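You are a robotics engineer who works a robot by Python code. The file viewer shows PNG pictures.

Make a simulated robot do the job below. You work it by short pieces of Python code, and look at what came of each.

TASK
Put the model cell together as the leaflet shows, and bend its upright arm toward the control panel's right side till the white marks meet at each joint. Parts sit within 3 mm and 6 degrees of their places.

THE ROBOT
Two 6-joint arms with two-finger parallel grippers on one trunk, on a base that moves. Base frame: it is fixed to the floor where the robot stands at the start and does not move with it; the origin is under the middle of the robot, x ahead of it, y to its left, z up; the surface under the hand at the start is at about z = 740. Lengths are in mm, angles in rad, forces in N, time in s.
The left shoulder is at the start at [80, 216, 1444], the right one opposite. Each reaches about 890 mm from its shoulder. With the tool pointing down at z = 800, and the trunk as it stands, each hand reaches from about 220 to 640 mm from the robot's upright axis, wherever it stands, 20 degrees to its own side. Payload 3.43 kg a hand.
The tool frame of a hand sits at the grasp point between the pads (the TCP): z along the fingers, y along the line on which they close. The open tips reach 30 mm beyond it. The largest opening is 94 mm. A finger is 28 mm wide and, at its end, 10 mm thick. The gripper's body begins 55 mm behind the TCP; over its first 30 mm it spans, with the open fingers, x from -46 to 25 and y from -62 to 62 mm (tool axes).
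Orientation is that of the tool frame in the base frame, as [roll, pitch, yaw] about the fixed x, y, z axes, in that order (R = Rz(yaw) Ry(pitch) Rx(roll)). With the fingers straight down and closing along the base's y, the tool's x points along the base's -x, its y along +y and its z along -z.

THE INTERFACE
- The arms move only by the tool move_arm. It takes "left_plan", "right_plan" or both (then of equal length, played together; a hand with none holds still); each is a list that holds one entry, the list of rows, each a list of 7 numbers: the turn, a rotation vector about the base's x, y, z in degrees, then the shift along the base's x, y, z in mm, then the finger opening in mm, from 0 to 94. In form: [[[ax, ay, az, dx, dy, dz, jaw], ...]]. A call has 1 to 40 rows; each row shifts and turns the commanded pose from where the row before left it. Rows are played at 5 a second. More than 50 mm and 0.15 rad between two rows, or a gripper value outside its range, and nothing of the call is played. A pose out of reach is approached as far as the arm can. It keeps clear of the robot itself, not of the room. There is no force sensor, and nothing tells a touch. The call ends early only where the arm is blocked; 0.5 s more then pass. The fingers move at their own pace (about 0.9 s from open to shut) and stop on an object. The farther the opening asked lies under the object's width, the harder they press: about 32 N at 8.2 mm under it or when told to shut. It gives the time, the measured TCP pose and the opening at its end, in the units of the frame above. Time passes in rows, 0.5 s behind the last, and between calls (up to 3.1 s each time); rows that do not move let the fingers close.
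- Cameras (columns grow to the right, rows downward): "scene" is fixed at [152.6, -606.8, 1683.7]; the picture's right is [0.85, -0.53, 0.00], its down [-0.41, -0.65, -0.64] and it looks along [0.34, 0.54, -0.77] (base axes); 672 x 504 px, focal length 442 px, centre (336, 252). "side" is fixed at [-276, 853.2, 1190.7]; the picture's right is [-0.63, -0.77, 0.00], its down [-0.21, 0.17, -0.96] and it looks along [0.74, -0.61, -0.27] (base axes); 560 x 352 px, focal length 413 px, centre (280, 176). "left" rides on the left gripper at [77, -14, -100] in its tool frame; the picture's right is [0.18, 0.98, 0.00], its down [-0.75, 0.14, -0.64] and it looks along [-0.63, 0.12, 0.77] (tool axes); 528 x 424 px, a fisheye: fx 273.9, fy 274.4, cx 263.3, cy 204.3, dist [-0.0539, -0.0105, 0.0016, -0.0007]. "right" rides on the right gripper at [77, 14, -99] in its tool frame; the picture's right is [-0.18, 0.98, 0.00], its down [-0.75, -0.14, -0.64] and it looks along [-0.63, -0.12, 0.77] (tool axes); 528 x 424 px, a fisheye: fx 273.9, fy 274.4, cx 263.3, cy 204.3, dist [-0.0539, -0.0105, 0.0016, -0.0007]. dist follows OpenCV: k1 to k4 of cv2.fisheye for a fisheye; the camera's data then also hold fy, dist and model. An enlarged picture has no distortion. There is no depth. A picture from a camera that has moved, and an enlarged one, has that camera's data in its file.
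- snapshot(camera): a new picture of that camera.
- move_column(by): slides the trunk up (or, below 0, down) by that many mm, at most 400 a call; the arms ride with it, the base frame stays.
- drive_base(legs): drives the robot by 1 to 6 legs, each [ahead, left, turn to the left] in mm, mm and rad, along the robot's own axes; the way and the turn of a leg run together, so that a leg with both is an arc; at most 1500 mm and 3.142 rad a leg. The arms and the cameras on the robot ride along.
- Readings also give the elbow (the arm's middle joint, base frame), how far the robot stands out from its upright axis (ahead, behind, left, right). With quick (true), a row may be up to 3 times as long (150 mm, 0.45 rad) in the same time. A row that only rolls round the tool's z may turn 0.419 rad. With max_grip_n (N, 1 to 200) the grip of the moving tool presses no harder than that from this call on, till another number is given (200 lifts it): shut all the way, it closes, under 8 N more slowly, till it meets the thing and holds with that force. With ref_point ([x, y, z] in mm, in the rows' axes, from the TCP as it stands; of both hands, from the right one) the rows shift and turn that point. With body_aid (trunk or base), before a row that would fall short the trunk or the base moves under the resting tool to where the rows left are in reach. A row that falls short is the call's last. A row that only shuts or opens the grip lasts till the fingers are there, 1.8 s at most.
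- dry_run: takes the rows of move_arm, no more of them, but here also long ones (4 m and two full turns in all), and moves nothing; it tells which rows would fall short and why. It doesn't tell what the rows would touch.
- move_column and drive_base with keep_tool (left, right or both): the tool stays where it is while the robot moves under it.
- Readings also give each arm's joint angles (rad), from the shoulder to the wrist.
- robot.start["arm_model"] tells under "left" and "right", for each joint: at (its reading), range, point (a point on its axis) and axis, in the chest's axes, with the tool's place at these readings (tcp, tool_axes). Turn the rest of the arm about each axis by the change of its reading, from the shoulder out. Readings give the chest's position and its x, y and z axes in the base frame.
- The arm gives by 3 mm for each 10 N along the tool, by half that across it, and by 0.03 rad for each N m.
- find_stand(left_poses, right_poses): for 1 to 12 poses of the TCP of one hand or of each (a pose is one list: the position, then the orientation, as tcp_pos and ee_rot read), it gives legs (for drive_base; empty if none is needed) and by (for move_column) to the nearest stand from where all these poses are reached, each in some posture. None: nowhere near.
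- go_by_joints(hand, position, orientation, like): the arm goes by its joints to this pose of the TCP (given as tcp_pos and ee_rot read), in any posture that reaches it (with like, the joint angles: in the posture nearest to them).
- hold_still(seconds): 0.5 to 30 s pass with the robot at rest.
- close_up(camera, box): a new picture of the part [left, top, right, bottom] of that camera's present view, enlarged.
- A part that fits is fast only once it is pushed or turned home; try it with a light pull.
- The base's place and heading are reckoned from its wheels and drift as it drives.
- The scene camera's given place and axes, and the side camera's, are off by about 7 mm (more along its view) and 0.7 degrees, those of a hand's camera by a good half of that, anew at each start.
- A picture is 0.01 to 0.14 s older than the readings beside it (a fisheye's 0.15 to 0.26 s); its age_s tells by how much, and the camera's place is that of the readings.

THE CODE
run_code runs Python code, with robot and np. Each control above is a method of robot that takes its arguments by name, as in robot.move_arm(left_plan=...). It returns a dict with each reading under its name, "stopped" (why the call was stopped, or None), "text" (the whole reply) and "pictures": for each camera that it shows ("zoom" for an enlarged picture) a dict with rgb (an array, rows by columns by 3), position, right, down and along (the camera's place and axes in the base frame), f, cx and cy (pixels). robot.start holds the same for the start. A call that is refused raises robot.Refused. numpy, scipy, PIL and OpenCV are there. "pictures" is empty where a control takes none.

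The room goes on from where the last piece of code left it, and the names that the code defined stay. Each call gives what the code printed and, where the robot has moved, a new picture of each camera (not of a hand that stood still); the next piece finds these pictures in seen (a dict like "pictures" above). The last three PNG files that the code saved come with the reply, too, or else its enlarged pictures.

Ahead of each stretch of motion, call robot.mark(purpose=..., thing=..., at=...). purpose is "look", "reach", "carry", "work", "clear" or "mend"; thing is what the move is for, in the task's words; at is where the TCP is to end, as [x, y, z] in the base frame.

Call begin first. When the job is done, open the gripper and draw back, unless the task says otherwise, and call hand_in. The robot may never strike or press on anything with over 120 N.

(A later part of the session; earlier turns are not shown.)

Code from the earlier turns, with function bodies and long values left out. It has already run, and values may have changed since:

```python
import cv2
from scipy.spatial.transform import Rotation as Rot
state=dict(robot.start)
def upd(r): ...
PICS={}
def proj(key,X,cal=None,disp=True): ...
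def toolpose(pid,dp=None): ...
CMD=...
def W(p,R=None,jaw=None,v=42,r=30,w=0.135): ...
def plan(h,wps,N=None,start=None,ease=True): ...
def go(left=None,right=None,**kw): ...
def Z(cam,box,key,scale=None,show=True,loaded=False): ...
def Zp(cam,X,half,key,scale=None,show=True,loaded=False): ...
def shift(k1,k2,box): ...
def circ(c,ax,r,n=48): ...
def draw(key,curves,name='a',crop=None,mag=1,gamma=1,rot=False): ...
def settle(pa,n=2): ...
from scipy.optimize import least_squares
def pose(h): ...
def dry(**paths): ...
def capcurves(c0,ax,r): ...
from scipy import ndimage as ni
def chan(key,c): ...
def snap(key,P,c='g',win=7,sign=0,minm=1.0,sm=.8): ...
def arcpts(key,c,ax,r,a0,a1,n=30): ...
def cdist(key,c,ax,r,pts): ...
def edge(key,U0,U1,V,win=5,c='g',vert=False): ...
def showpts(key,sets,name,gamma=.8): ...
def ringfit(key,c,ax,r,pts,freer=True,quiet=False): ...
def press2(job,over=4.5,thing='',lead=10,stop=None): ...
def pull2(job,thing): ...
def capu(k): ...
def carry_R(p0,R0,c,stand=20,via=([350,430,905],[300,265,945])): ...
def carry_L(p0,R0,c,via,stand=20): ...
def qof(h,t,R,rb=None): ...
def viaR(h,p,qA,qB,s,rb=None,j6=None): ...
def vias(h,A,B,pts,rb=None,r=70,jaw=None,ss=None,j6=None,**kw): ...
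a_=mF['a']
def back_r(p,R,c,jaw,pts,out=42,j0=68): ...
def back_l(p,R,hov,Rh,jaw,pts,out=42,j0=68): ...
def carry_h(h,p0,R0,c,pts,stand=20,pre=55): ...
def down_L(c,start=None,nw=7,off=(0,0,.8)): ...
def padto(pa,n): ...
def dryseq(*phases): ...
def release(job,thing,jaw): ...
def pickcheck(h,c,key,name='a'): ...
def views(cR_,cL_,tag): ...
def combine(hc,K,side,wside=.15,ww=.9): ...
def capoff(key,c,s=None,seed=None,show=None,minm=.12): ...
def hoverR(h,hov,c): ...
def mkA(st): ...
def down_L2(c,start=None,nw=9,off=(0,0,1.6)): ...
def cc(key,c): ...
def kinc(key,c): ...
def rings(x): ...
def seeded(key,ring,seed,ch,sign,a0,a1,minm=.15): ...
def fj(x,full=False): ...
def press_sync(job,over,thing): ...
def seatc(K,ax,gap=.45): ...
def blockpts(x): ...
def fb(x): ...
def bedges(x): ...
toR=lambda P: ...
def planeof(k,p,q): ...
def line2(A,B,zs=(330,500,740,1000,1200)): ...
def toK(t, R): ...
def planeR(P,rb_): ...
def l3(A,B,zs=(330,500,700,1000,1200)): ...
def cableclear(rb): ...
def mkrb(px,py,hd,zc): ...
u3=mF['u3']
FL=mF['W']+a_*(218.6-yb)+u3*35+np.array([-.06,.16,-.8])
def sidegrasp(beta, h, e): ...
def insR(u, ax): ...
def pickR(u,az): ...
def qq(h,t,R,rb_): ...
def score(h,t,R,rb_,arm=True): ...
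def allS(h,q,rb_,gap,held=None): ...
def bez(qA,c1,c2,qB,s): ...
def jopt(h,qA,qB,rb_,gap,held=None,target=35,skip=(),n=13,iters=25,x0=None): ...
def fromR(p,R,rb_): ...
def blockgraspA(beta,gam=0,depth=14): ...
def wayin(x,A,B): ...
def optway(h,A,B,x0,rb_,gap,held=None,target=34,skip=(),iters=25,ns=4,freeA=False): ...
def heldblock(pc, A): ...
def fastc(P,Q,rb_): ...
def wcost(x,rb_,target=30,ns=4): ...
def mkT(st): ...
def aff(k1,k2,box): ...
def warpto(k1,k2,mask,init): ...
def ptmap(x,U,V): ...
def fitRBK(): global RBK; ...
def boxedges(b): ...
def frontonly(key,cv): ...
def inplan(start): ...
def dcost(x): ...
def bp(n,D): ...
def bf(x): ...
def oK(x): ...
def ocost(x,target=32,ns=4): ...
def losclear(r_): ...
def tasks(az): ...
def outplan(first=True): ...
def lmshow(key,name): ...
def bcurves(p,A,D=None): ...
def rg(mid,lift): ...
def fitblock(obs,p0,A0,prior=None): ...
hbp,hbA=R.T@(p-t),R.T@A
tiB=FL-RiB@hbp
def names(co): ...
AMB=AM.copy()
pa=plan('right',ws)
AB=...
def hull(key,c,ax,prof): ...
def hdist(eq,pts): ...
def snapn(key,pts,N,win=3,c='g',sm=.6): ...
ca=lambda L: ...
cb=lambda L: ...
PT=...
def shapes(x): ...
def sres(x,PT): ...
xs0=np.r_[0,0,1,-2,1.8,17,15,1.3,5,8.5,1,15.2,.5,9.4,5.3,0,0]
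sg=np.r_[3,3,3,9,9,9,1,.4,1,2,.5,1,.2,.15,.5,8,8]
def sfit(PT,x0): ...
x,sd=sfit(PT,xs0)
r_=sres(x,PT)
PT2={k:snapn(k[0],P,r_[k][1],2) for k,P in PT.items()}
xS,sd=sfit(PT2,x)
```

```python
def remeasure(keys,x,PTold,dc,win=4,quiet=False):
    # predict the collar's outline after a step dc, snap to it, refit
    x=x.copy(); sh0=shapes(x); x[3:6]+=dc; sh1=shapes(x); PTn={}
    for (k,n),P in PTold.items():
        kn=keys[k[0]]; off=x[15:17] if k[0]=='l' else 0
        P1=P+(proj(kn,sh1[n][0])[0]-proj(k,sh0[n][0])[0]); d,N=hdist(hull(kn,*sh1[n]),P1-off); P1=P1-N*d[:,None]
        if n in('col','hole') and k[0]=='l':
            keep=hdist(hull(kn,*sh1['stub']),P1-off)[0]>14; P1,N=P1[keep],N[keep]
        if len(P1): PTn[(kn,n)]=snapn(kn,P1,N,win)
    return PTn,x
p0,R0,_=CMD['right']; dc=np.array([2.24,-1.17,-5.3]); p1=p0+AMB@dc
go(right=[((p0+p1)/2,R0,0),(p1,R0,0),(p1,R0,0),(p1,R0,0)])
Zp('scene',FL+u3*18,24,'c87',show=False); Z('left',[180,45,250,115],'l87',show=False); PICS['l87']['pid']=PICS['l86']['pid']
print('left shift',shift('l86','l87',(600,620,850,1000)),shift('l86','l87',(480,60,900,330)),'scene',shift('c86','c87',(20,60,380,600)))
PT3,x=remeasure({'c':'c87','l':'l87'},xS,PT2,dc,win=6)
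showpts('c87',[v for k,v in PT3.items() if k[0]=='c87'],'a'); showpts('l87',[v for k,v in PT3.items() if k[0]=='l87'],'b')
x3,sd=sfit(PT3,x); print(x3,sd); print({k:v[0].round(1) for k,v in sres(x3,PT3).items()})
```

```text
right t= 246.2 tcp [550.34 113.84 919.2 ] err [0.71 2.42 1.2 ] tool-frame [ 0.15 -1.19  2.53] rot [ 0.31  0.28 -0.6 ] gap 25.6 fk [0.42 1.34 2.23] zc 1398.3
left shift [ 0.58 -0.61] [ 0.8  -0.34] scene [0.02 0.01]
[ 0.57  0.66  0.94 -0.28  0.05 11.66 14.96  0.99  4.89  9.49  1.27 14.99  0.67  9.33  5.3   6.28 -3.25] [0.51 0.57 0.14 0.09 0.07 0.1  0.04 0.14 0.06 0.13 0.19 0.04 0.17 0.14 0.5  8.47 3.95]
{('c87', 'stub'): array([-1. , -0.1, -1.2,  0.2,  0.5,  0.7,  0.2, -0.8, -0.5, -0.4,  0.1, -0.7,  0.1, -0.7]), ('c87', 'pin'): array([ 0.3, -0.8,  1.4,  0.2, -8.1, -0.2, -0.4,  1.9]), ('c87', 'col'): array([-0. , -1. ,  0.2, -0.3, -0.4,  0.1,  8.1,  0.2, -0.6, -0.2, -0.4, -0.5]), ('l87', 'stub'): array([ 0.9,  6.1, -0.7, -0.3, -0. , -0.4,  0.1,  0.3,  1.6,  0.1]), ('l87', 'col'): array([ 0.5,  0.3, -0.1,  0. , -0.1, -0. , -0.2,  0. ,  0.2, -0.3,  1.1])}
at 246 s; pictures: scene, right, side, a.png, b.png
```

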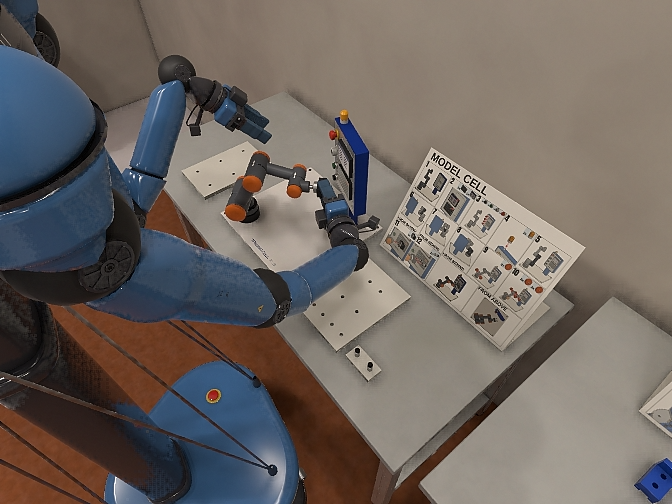

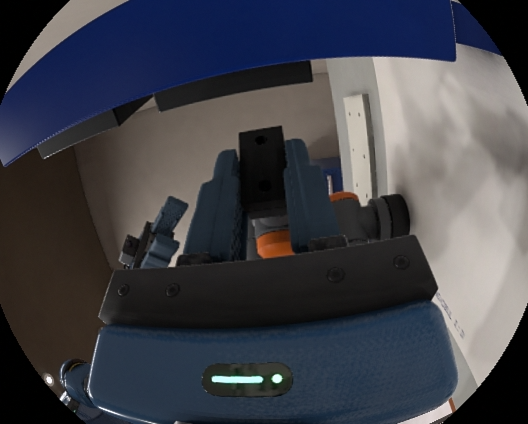

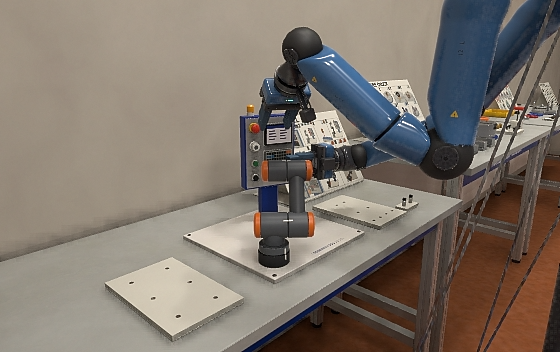

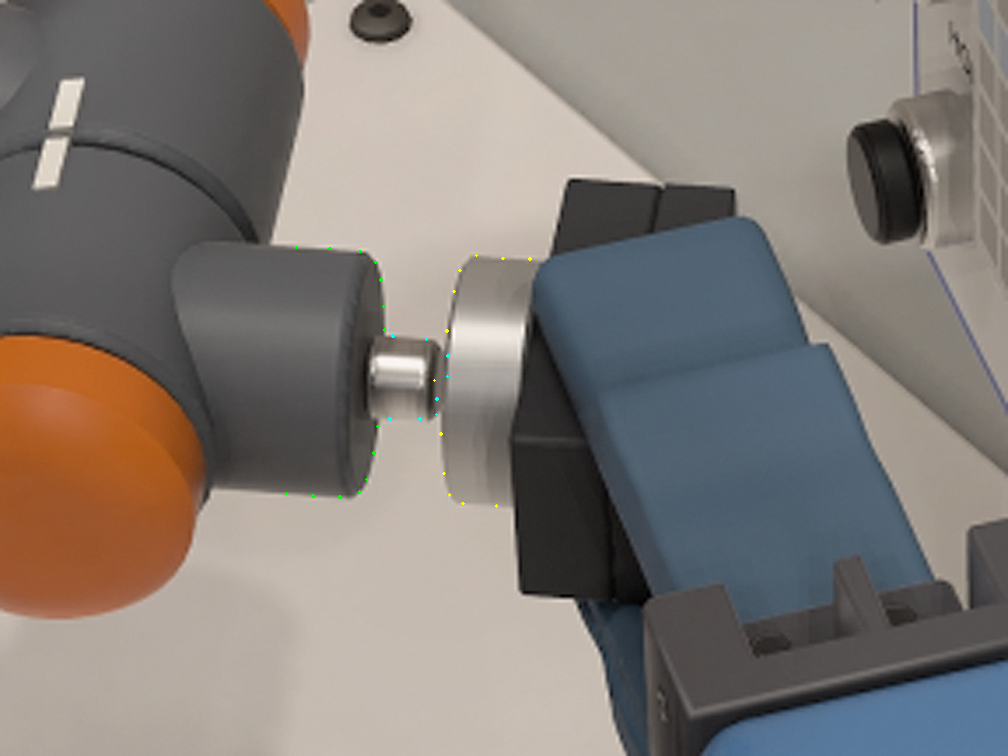

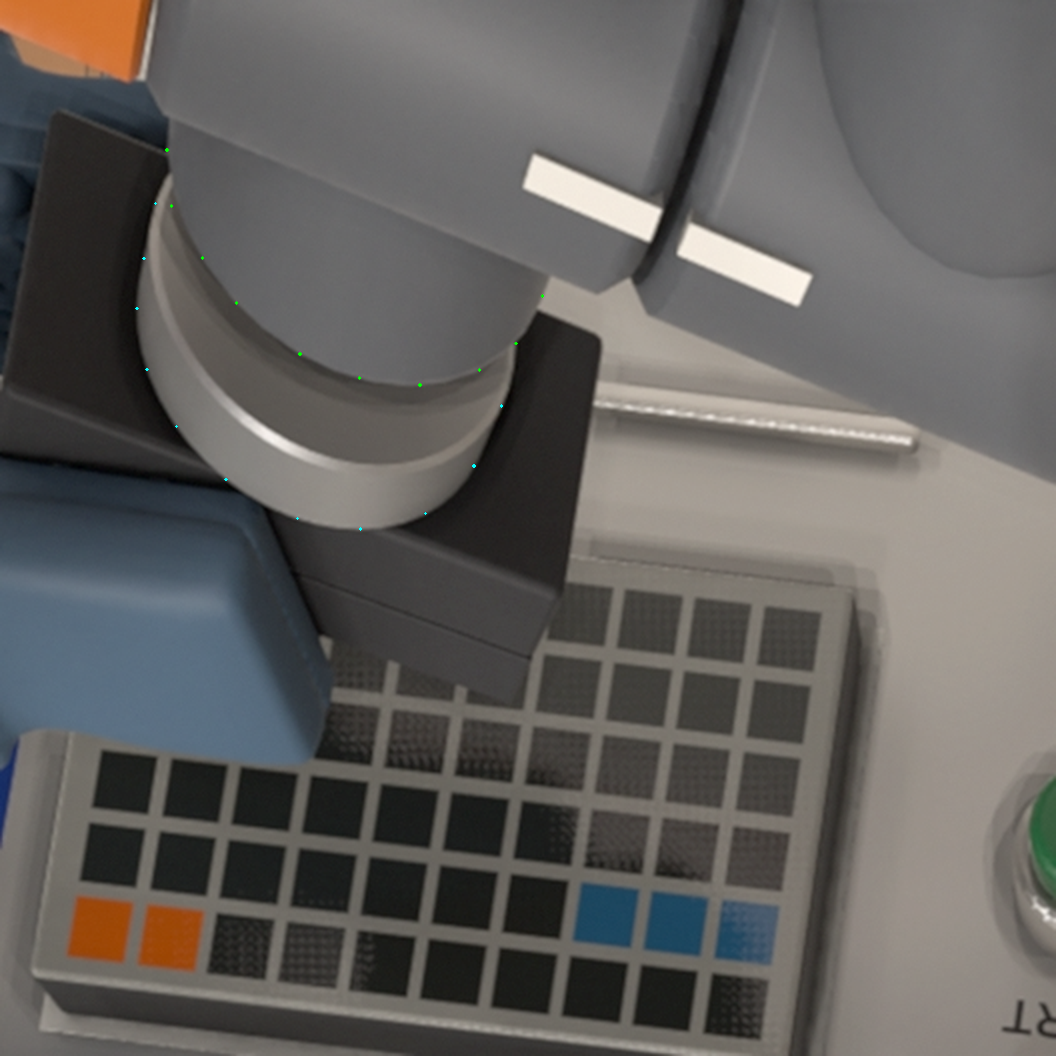

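```python
p0,R0,_=CMD['right']; pS=p0+AMB@[.25,-.05,-11.6]   # commanded pose at first contact
robot.mark(purpose='work',thing='gripper block',at=pS.tolist())
pa=plan('right',[W(p0+AMB@[.25,-.05,-2],v=4,r=1),W(pS-u3*.9,v=4)])
go(right=settle(pa,2))
Zp('scene',FL+u3*18,24,'c88',show=False); Z('left',[180,45,250,115],'l88',show=False); PICS['l88']['pid']=PICS['l86']['pid']
print('model moved (px)',shift('c87','c88',(20,60,300,600)))
draw('c88',[],'a'); draw('l88',[],'b',gamma=.8)
```

```text
right t= 247.5 tcp [541.29 120.41 918.6 ] err [1.62 1.43 0.91] tool-frame [ 1.25 -0.89  1.77] rot [ 0.4   0.44 -0.43] gap 25.6 fk [0.46 1.4  3.43] zc 1399.0
model moved (px) [-0.34  0.87]
at 248 s; pictures: scene, right, side, a.png, b.png
```

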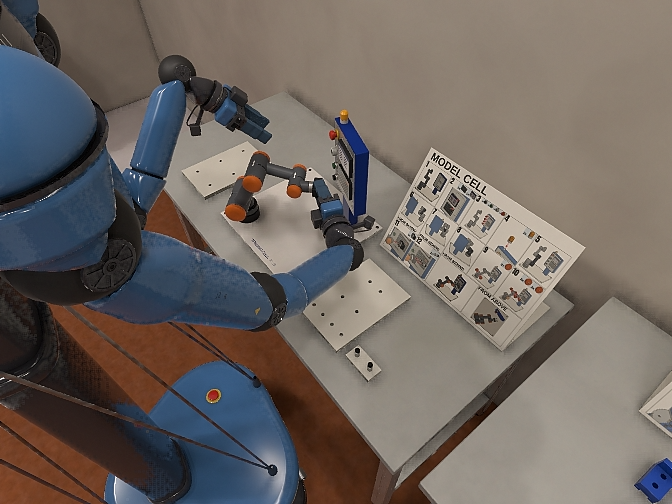

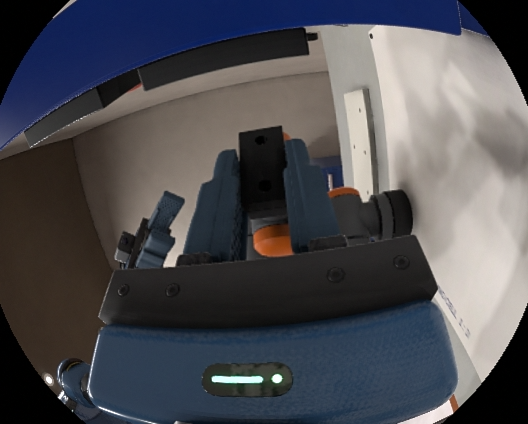

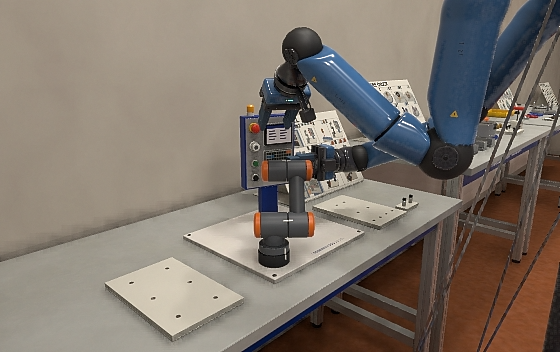

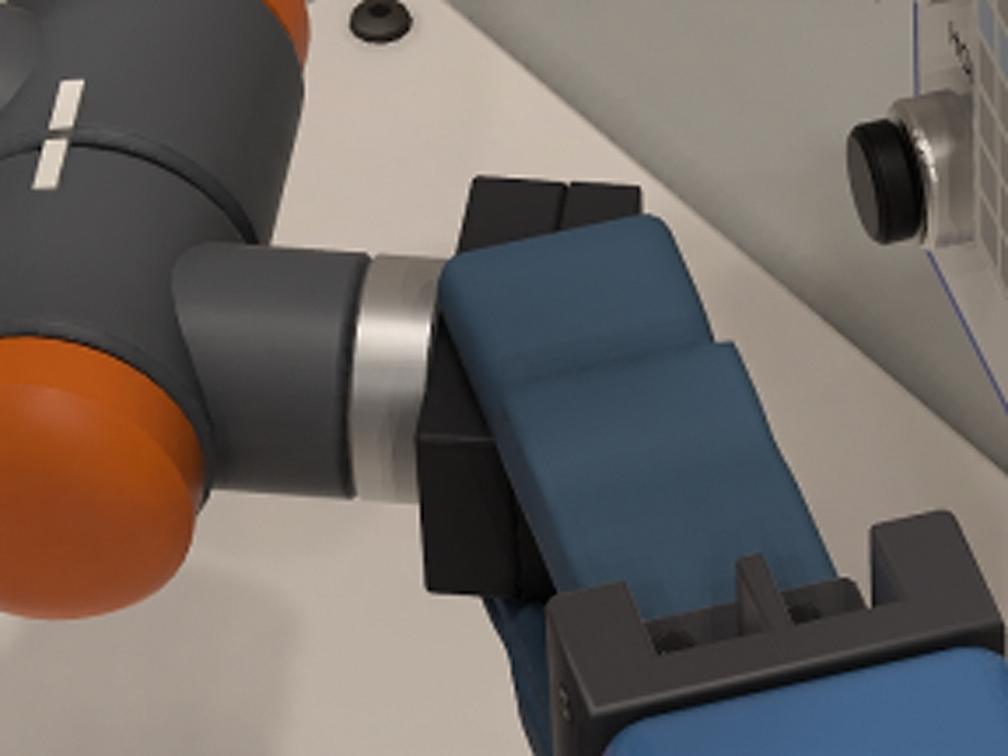

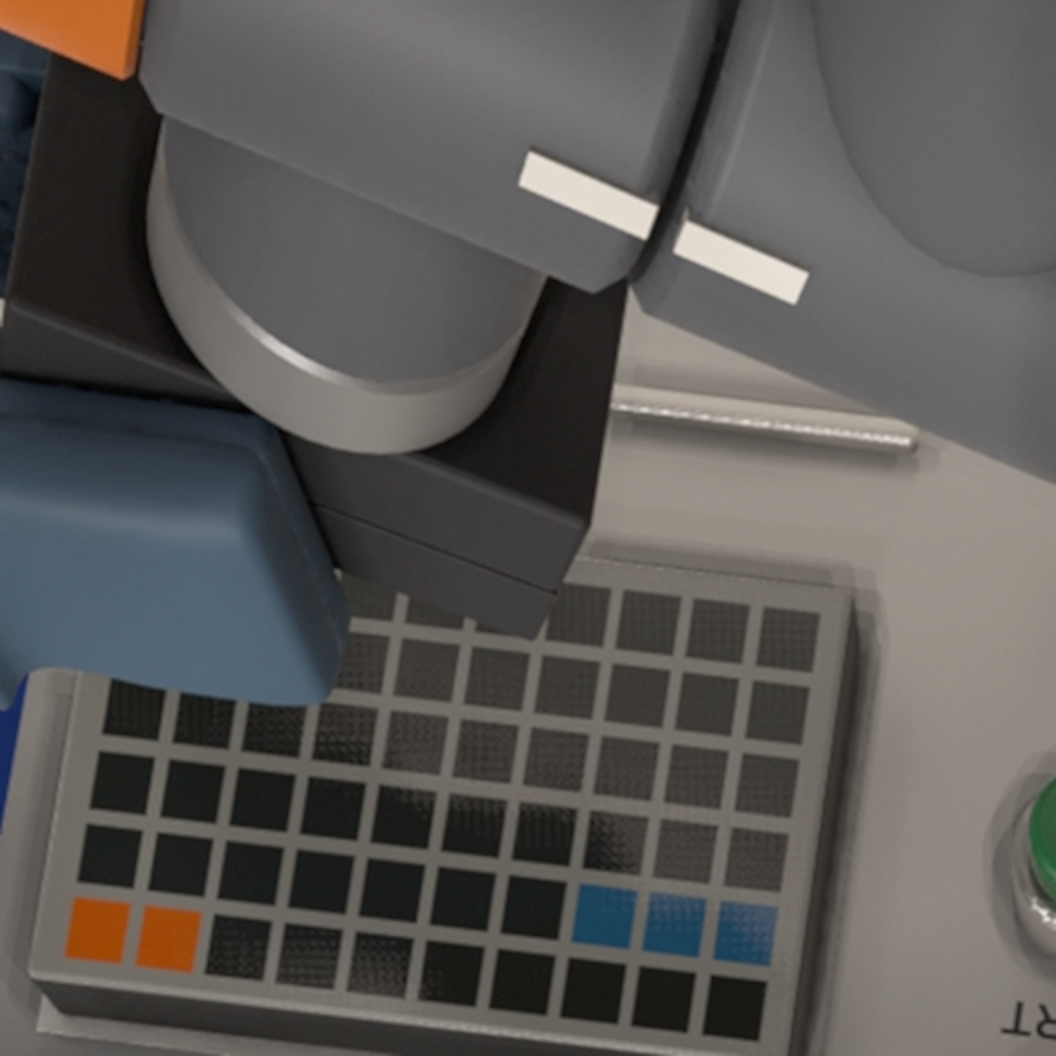

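```python
def track(k1,k2,box,guess=(0,0)):
    s=PICS[k1]['scale']; x0_,y0_,x1_,y1_=[int(v/s) for v in box]
    a=PICS[k1]['rgb'].astype(np.float32).mean(2)[y0_:y1_,x0_:x1_]; b=PICS[k2]['rgb'].astype(np.float32).mean(2)
    M=np.array([[1,0,x0_+guess[0]/s],[0,1,y0_+guess[1]/s]],np.float32); cc,M=cv2.findTransformECC(a,b,M,cv2.MOTION_TRANSLATION,(3,100,1e-5),None,3); return (M[:,2]-[x0_,y0_])*s
Jc=np.stack([proj('c87',FL+AMB[:,i])[0]-proj('c87',FL)[0] for i in range(3)],1); Jl=np.stack([proj('l87',FL+AMB[:,i])[0]-proj('l87',FL)[0] for i in range(3)],1); print(Jc,Jl)
def seat(kc,kl):
    b1=track('c88',kc,(450,160,650,260)); b2=track('c88',kc,(405,510,500,610)); st_=track('c88',kc,(20,60,330,600))
    bl=track('l88',kl,(380,420,620,560)); sl=track('l88',kl,(480,120,850,320)); kl_=track('l88',kl,(600,620,850,1000))
    J=np.r_[Jc,Jl]; print('block-stub far',np.linalg.lstsq(J,np.r_[b1-st_,bl-sl],rcond=None)[0],'near',np.linalg.lstsq(J,np.r_[b2-st_,bl-sl],rcond=None)[0],'model',np.linalg.lstsq(J,np.r_[st_,sl-kl_],rcond=None)[0])
b=track('c87','c88',(545,165,745,215),(-94,-3)); st_=track('c87','c88',(20,60,330,600)); b2=track('c87','c88',(500,520,600,610),(-94,-3)); print(b,b2,st_,'travel',(b-st_)[0]/Jc[0,2],(b2-st_)[0]/Jc[0,2])
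sl=track('l87','l88',(480,120,850,320)); kl_=track('l87','l88',(600,620,850,1000)); print(sl,kl_,'model',np.linalg.lstsq(np.r_[Jc,Jl],np.r_[st_,sl-kl_],rcond=None)[0])
```

```text
[[ 0.53  1.25  8.11]
 [ 6.18 -5.5   0.52]] [[  1.94  12.61  -2.15]
 [-11.52   5.22   7.67]]
[-94.79  -2.36] [-93.98  -2.53] [-0.28  0.84] travel -11.654872266830866 -11.554487703449531
[-3.8  -2.54] [-1.23  0.92] model [ 0.11 -0.21 -0.07]
at 248 s; pictures: none, as the robot has not moved
```

```python
def look(n):
    Zp('scene',FL+u3*18,24,f'c{n}',show=False); Z('left',[180,45,250,115],f'l{n}',show=False); PICS[f'l{n}']['pid']=PICS['l86']['pid']
pP=pS-u3*2.4
go(right=[(pP,R0,0)]*3)
look(89); seat('c89','l89'); draw('c89',[],'a')
```

```text
right t= 248.2 tcp [541.19 120.31 918.6 ] err [2.71 0.42 0.92] tool-frame [ 2.55 -0.89  1.03] rot [ 0.4   0.44 -0.43] gap 25.6 fk [0.55 0.75 1.55] zc 1397.8
block-stub far [-0.09 -0.04  0.04] near [-0.1  -0.04  0.02] model [ 0.23  0.04 -0.1 ]
at 248 s; pictures: scene, side, a.png
```

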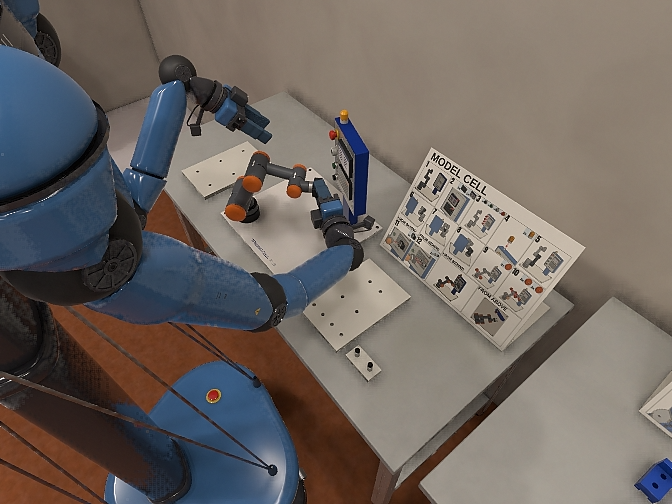

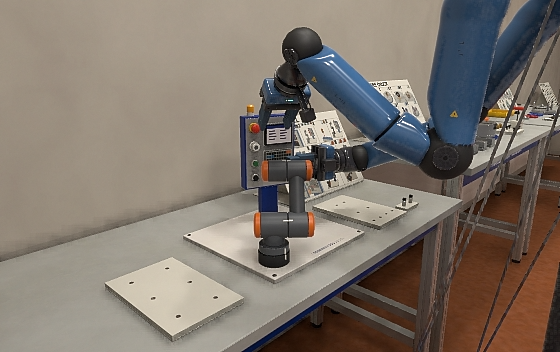

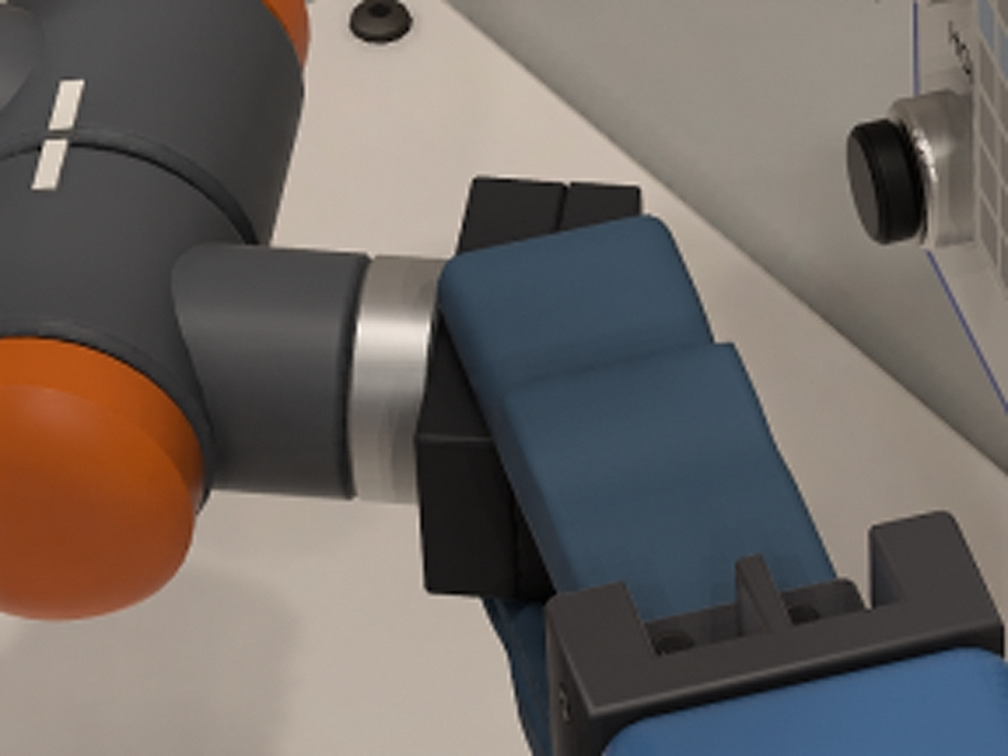

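```python
pP=pS-u3*3.6
go(right=[(pP,R0,0)]*3)
look(90); seat('c90','l90'); draw('c90',[],'a')
```

```text
right t= 248.9 tcp [540.89 120.21 918.6 ] err [ 3.36 -0.4   0.93] tool-frame [ 3.37 -0.89  0.38] rot [ 0.41  0.49 -0.6 ] gap 25.6 fk [2.13 0.07 2.8 ] zc 1397.8
block-stub far [-0.16 -0.07  0.07] near [-0.18 -0.07  0.02] model [ 0.32 -0.16 -0.19]
at 249 s; pictures: scene, side, a.png
```

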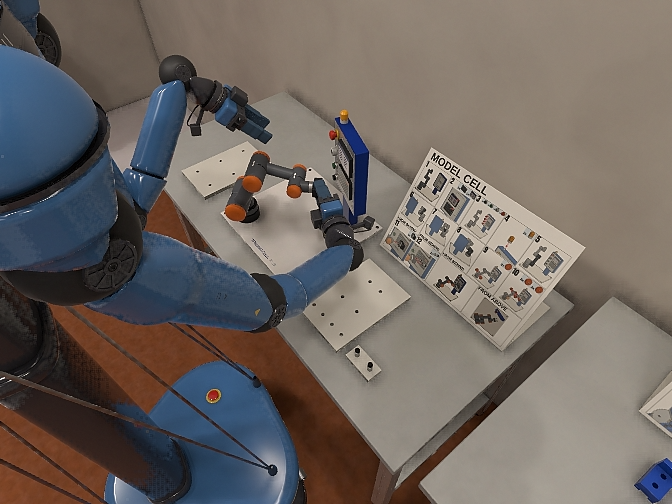

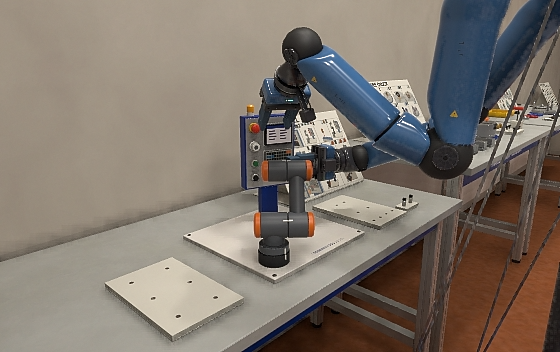

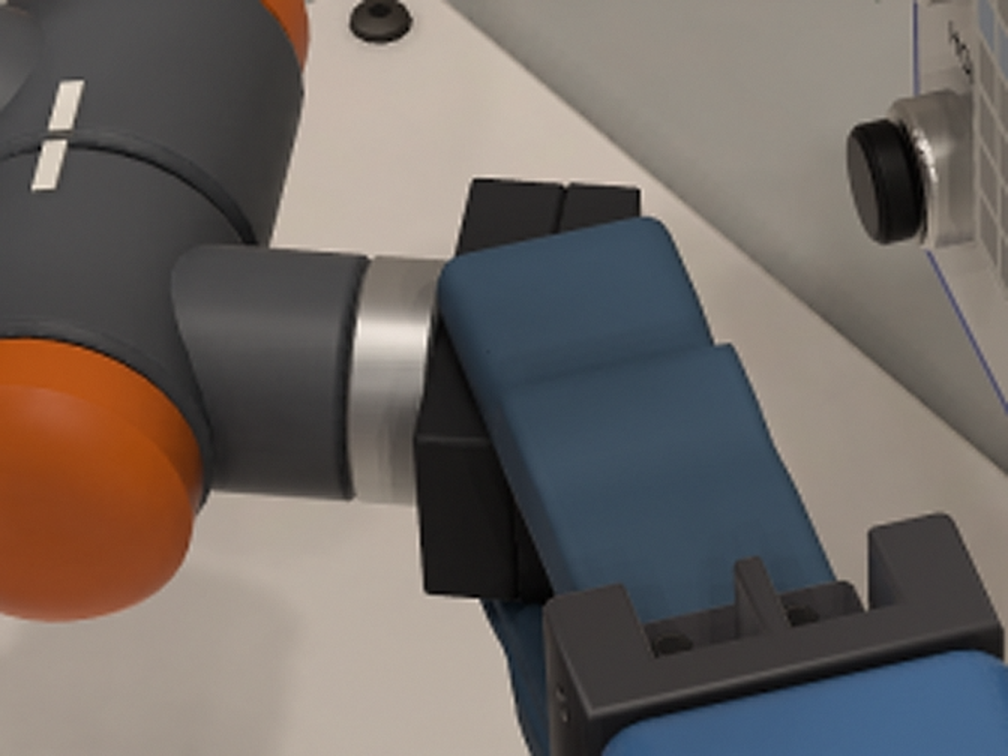

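```python
pE=pS-u3*.7
robot.mark(purpose='clear',thing='gripper block',at=(pE-a_*40).tolist())
go(right=[(pE,R0,0),(pE,R0,0)])
look(91); seat('c91','l91')
go(right=[(pE,R0,33),(pE,R0,33)])
look(92); draw('c92',[],'a'); draw('l92',[],'b',gamma=.8)
for k in('c89','c90','c91','c92'):
    print(k,track('c88',k,(465,165,640,205)),track('c88',k,(412,520,480,605)),track('c88',k,(20,60,330,600)))
```

```text
right t= 249.4 tcp [540.89 120.21 918.6 ] err [1.05 1.36 0.91] tool-frame [ 0.73 -0.9   1.57] rot [ 0.41  0.49 -0.6 ] gap 25.6 fk [1.16 0.28 2.28] zc 1397.7
block-stub far [-0.11 -0.06  0.04] near [-0.14 -0.06 -0.  ] model [ 0.22 -0.22 -0.16]
right t= 250.4 tcp [540.8  121.02 919.4 ] err [0.96 2.16 1.71] tool-frame [ 0.46 -1.7   2.33] rot [ 0.27  0.12 -0.49] gap 32.6 fk [-0.74  1.57  0.42] zc 1397.7
c89 [-0.31  0.59] [-0.47  0.6 ] [-0.27  0.44]
c90 [-1.06  1.89] [-1.56  1.91] [-0.93  1.48]
c91 [-1.38  2.07] [-1.75  2.11] [-1.12  1.77]
c92 [-1.87  2.1 ] [-1.15  2.34] [-1.14  2.04]
at 250 s; pictures: scene, right, side, a.png, b.png
```

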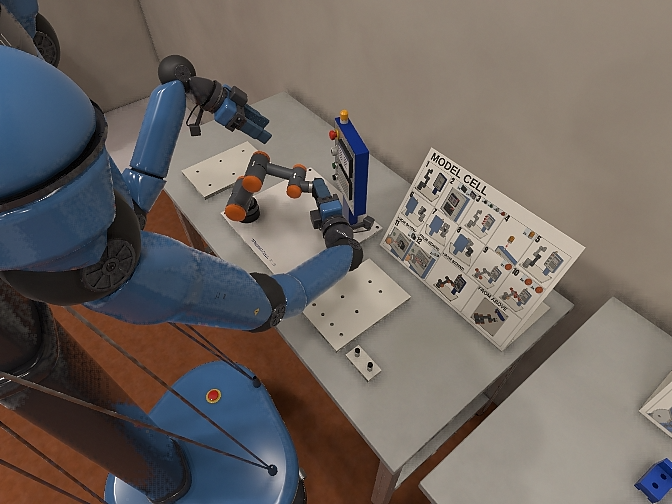

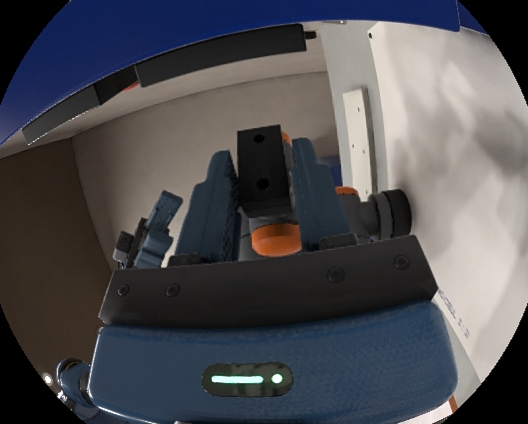

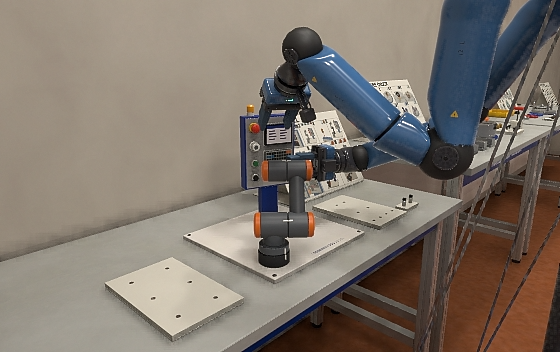

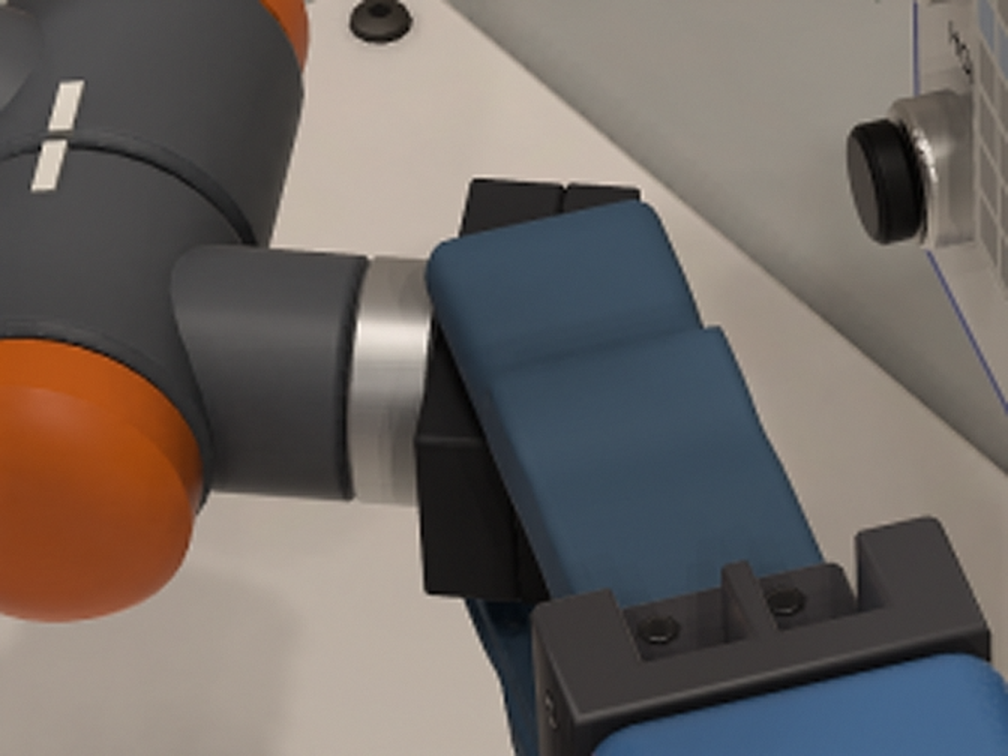

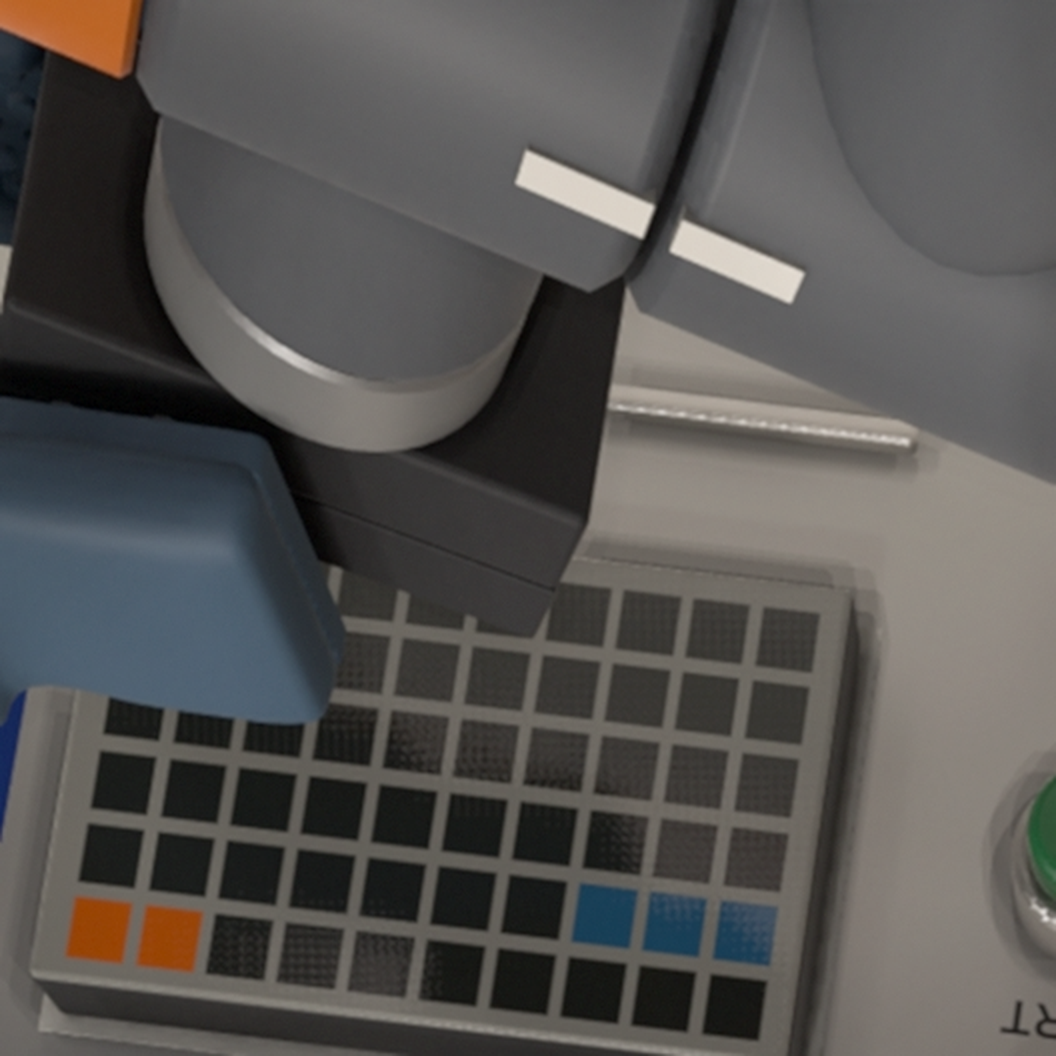

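```python
t,R=pose('right'); Zp('right',t+R@(hbp+hbA@[0,0,20]),65,'r92',show=False); draw('r92',[],'a',gamma=.55)
for k in('l89','l90','l91','l92'):
    print(k,'block far end',track('l88',k,(440,470,600,560)),'collar',track('l88',k,(290,400,480,470)),'stub',track('l88',k,(480,120,850,320)),'kb',track('l88',k,(600,620,850,1000)))
```

```text
l89 block far end [ 3.3  -2.91] collar [ 2.95 -2.99] stub [ 4.18 -4.43] kb [ 3.18 -0.94]
l90 block far end [ 0.75 -4.65] collar [ 0.12 -5.15] stub [ 2.06 -7.52] kb [ 3.38 -0.86]
l91 block far end [-1.53 -4.29] collar [-1.93 -4.66] stub [-0.43 -6.2 ] kb [ 1.79 -0.86]
l92 block far end [-2.83 -2.63] collar [-2.05 -2.2 ] stub [-3.51 -0.98] kb [-0.06 -0.24]
at 250 s; pictures: a.png
```

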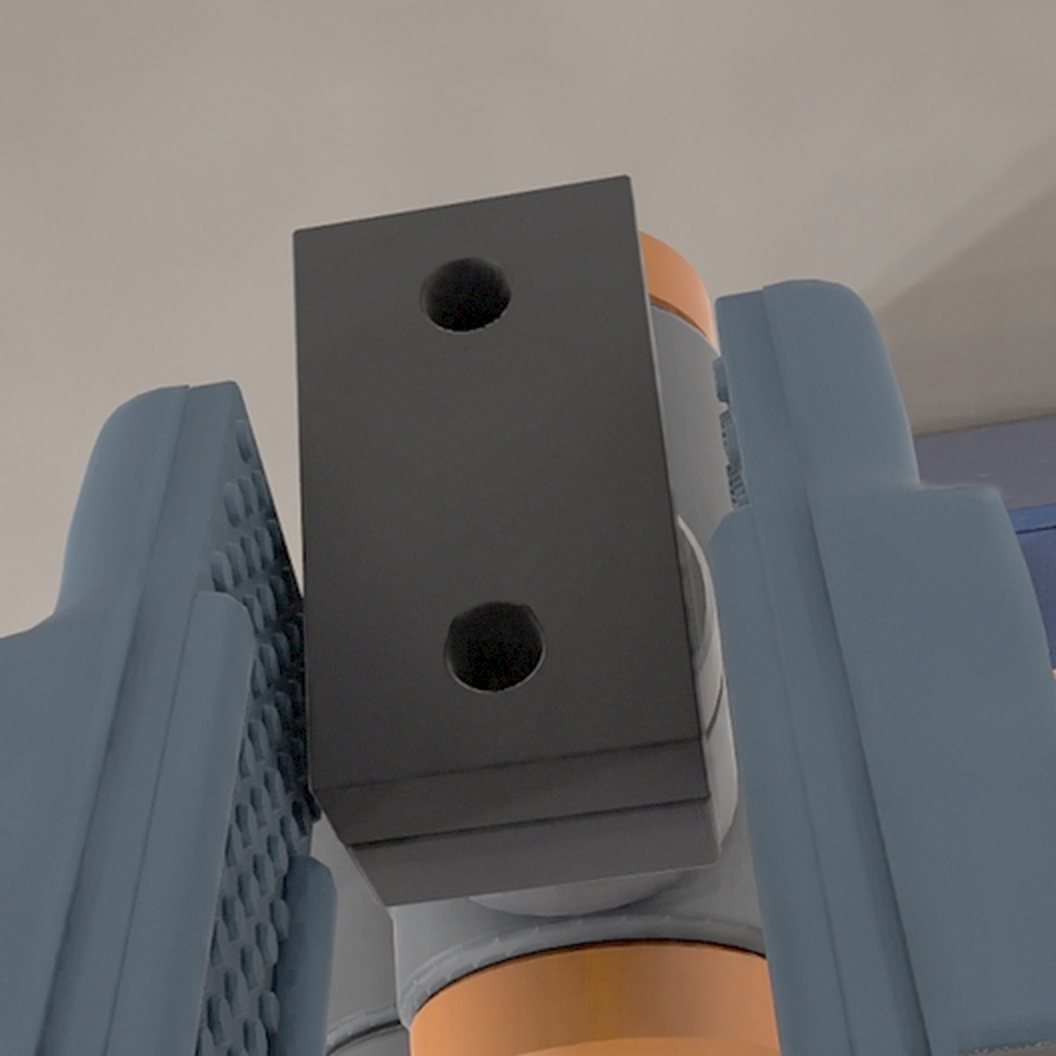

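```python
Zp('scene',FL,12,'c92z',show=False); print(PICS['c92z']['f'],PICS['c92']['f'])
draw('c92',[],'a',crop=(290,230,450,530),mag=3.4,gamma=.9); draw('l92',[],'b',crop=(120,90,600,480),mag=2.2,gamma=.7)
def edges(k,sh=0):
    sl=Jc[1,2]/Jc[0,2]; out={}
    for n,(u0,u1,v) in dict(stubT=(300,350,253),colT=(385,415,259),stubB=(290,335,496),colB=(372,405,503)).items():
        if n[0]=='c': u0,u1,v=u0+sh,u1+sh,v+sh*sl
        e=edge(k,u0,u1,v,win=6); out[n]=round(e-sl*((u0+u1)/2-360),2)
    print(k,out,'collar low by (px)',round((out['colT']+out['colB']-out['stubT']-out['stubB'])/2,2),'dia',round(out['colB']-out['colT'],1),round(out['stubB']-out['stubT'],1))
edges('c87',94.5)
for k in('c88','c89','c90','c91','c92'): edges(k)
```

```text
7068.1 6184.6
c87 {'stubT': np.float64(251.08), 'colT': np.float64(250.92), 'stubB': np.float64(498.7), 'colB': np.float64(496.64)} collar low by (px) -1.11 dia 245.7 247.6
c88 {'stubT': np.float64(252.21), 'colT': np.float64(252.86), 'stubB': np.float64(499.61), 'colB': np.float64(501.1)} collar low by (px) 1.07 dia 248.2 247.4
c89 {'stubT': np.float64(253.35), 'colT': np.float64(253.08), 'stubB': np.float64(499.88), 'colB': np.float64(501.72)} collar low by (px) 0.79 dia 248.6 246.5
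c90 {'stubT': np.float64(254.21), 'colT': np.float64(254.34), 'stubB': np.float64(501.06), 'colB': np.float64(502.17)} collar low by (px) 0.62 dia 247.8 246.8
c91 {'stubT': np.float64(254.32), 'colT': np.float64(254.82), 'stubB': np.float64(501.49), 'colB': np.float64(502.25)} collar low by (px) 0.63 dia 247.4 247.2
c92 {'stubT': np.float64(254.43), 'colT': np.float64(255.32), 'stubB': np.float64(502.08), 'colB': np.float64(502.39)} collar low by (px) 0.6 dia 247.1 247.6
at 250 s; pictures: a.png, b.png
```

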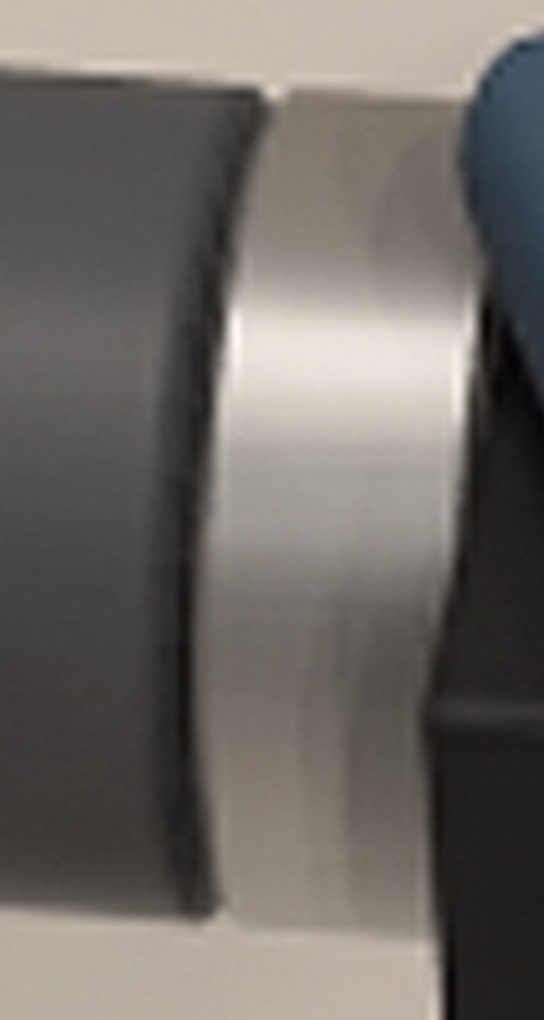

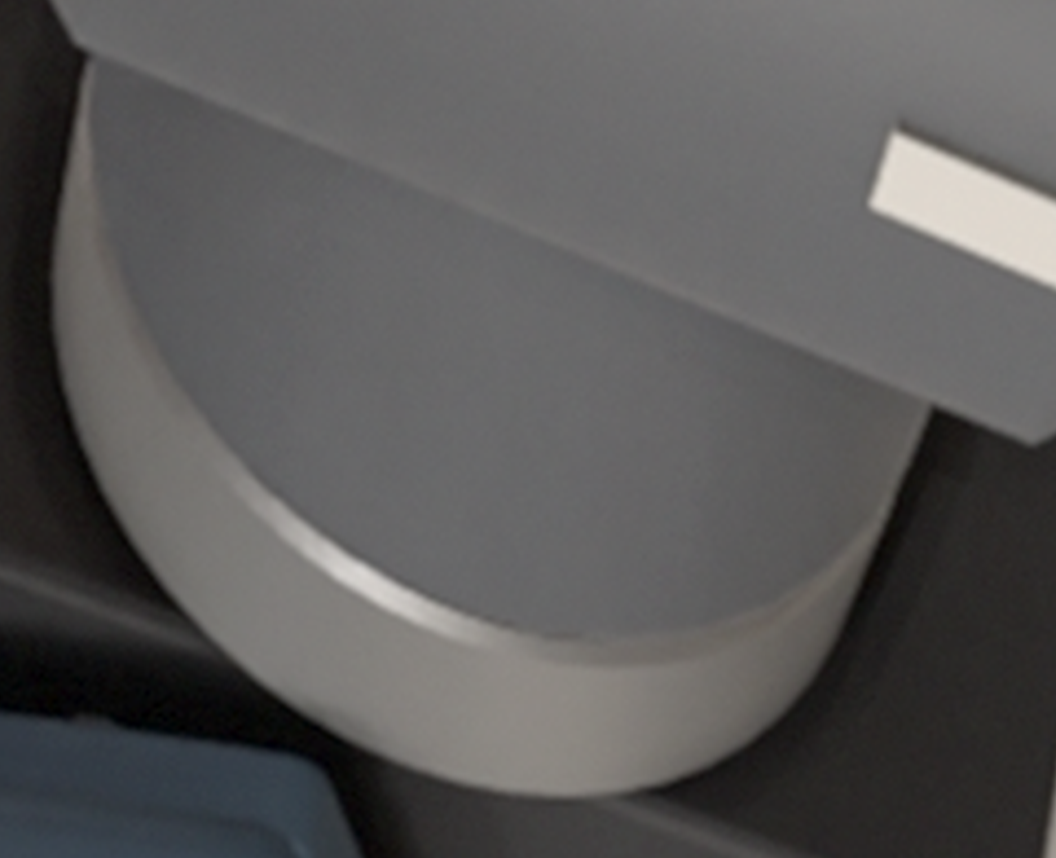

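```python
def dense(key,shape,P,off,n=3,win=3):
    # more points along the outline between the given ones
    Q=np.concatenate([np.linspace(P[i],P[i+1],n+1)[:-1] for i in range(len(P)-1)]+[P[-1:]]); eq=hull(key,*shape); d,N=hdist(eq,Q-off); Q=Q-N*d[:,None]; return snapn(key,Q,N,win)
cl2=lambda L:np.array(L)/2.2+[120,90]
lst=cl2([(92,120),(105,230),(160,350),(240,460),(350,555),(480,618),(620,640),(750,610),(850,535)])
lco=cl2([(75,120),(55,230),(58,350),(100,500),(190,620),(300,715),(420,775),(560,798),(700,775),(800,700),(850,600)])
x=xS.copy(); x[3:6]=0; x[0:3]+=[.3,-.4,-.2]
def relfit(kc,kl,x,free=(0,1,2,3,4,5,15,16),show=False):
    x=x.copy(); PTn={}
    for it in range(2):
        sh=shapes(x); off=x[15:17]
        PTn[(kl,'stub')]=dense(kl,sh['stub'],lst,off,win=5-2*it); PTn[(kl,'col')]=dense(kl,sh['col'],lco,off,win=5-2*it)
        PTn[(kc,'stub')]=np.r_[dense(kc,sh['stub'],np.array([(290,249),(352,253.)]),0,6),dense(kc,sh['stub'],np.array([(285,496),(338,499.)]),0,6)]
        PTn[(kc,'col')]=np.r_[dense(kc,sh['col'],np.array([(385,257),(418,259.)]),0,6),dense(kc,sh['col'],np.array([(372,503),(405,505.)]),0,6)]
        fr=list(free)
        def f(z):
            y=x.copy(); y[fr]=z; return np.r_[np.concatenate([v[0] for v in sres(y,PTn).values()])/.6,(y[0:3]-xS[0:3]-[.3,-.4,-.2])/.2,y[5]/.3]
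        s=least_squares(f,x[fr],loss='soft_l1'); x[fr]=s.x
    print(kc,'offset',x[3:6],'sd',np.sqrt(np.diag(np.linalg.pinv(s.jac.T@s.jac)))[3:6],'rms',s.fun.std().round(2))
    if show: showpts(kl,[v for k,v in PTn.items() if k[0]==kl],'b')
    return x
for n in(88,89,90,91,92): x92=relfit(f'c{n}',f'l{n}',x,show=n==92)
```

```text
c88 offset [0.14 0.11 0.12] sd [0.07 0.04 0.13] rms 1.38
c89 offset [0.1  0.07 0.01] sd [0.06 0.03 0.11] rms 1.43
c90 offset [0.12 0.1  0.02] sd [0.06 0.03 0.12] rms 1.4
c91 offset [ 0.06  0.06 -0.02] sd [0.06 0.03 0.11] rms 1.27
c92 offset [0.18 0.14 0.09] sd [0.06 0.03 0.12] rms 1.37
at 250 s; pictures: b.png
```

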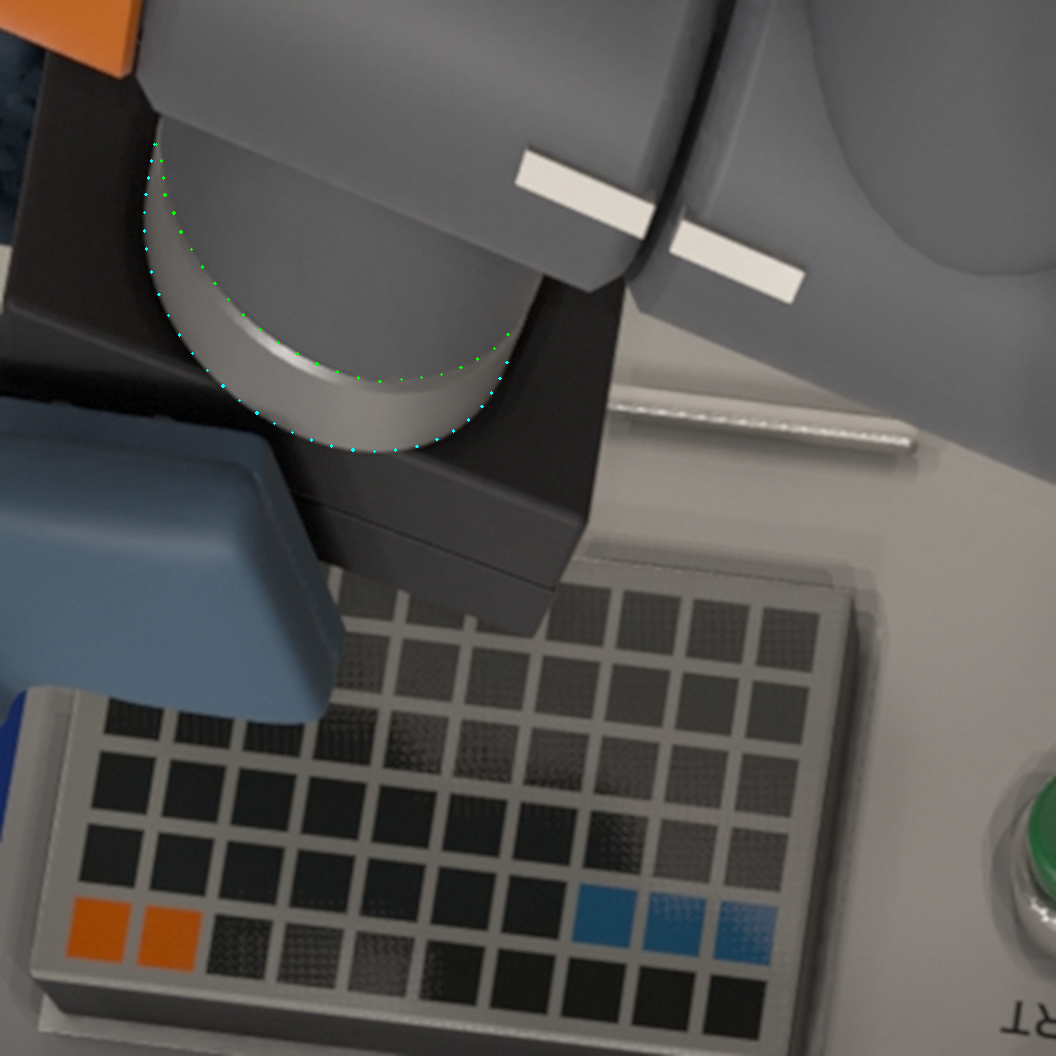

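```python
upd(robot.hold_still(seconds=3))
look(93); t,R=pose('right'); Z('right',PICS['r92'].get('box',None) or [0,0,1,1],'tmp',show=False) if False else None
Zp('right',t+R@(hbp+hbA@[0,0,20]),65,'r93',show=False)
print('scene: block far',track('c92','c93',(465,165,600,205)),'near',track('c92','c93',(412,520,480,605)),'collar',track('c92','c93',(365,290,425,480)),'stub',track('c92','c93',(20,60,330,600)))
print('left: block',track('l92','l93',(440,470,600,650)),'collar',track('l92','l93',(290,400,480,470)),'stub',track('l92','l93',(480,120,850,320)))
print('right: far',track('r92','r93',(280,160,640,360)),'near',track('r92','r93',(400,580,690,860)),'cap',track('r92','r93',(400,920,760,1050)))
```

```text
scene: block far [0.07 0.01] near [ 0.07 -0.12] collar [-0.26 -0.06] stub [ 0.   -0.01]
left: block [ 0.93 -0.79] collar [ 0.71 -1.08] stub [ 1.26 -1.64]
right: far [3.84 4.67] near [3.47 3.33] cap [2.36 3.17]
at 253 s; pictures: scene, side, 510_zoom.png, 511_zoom.png, 512_zoom.png
```

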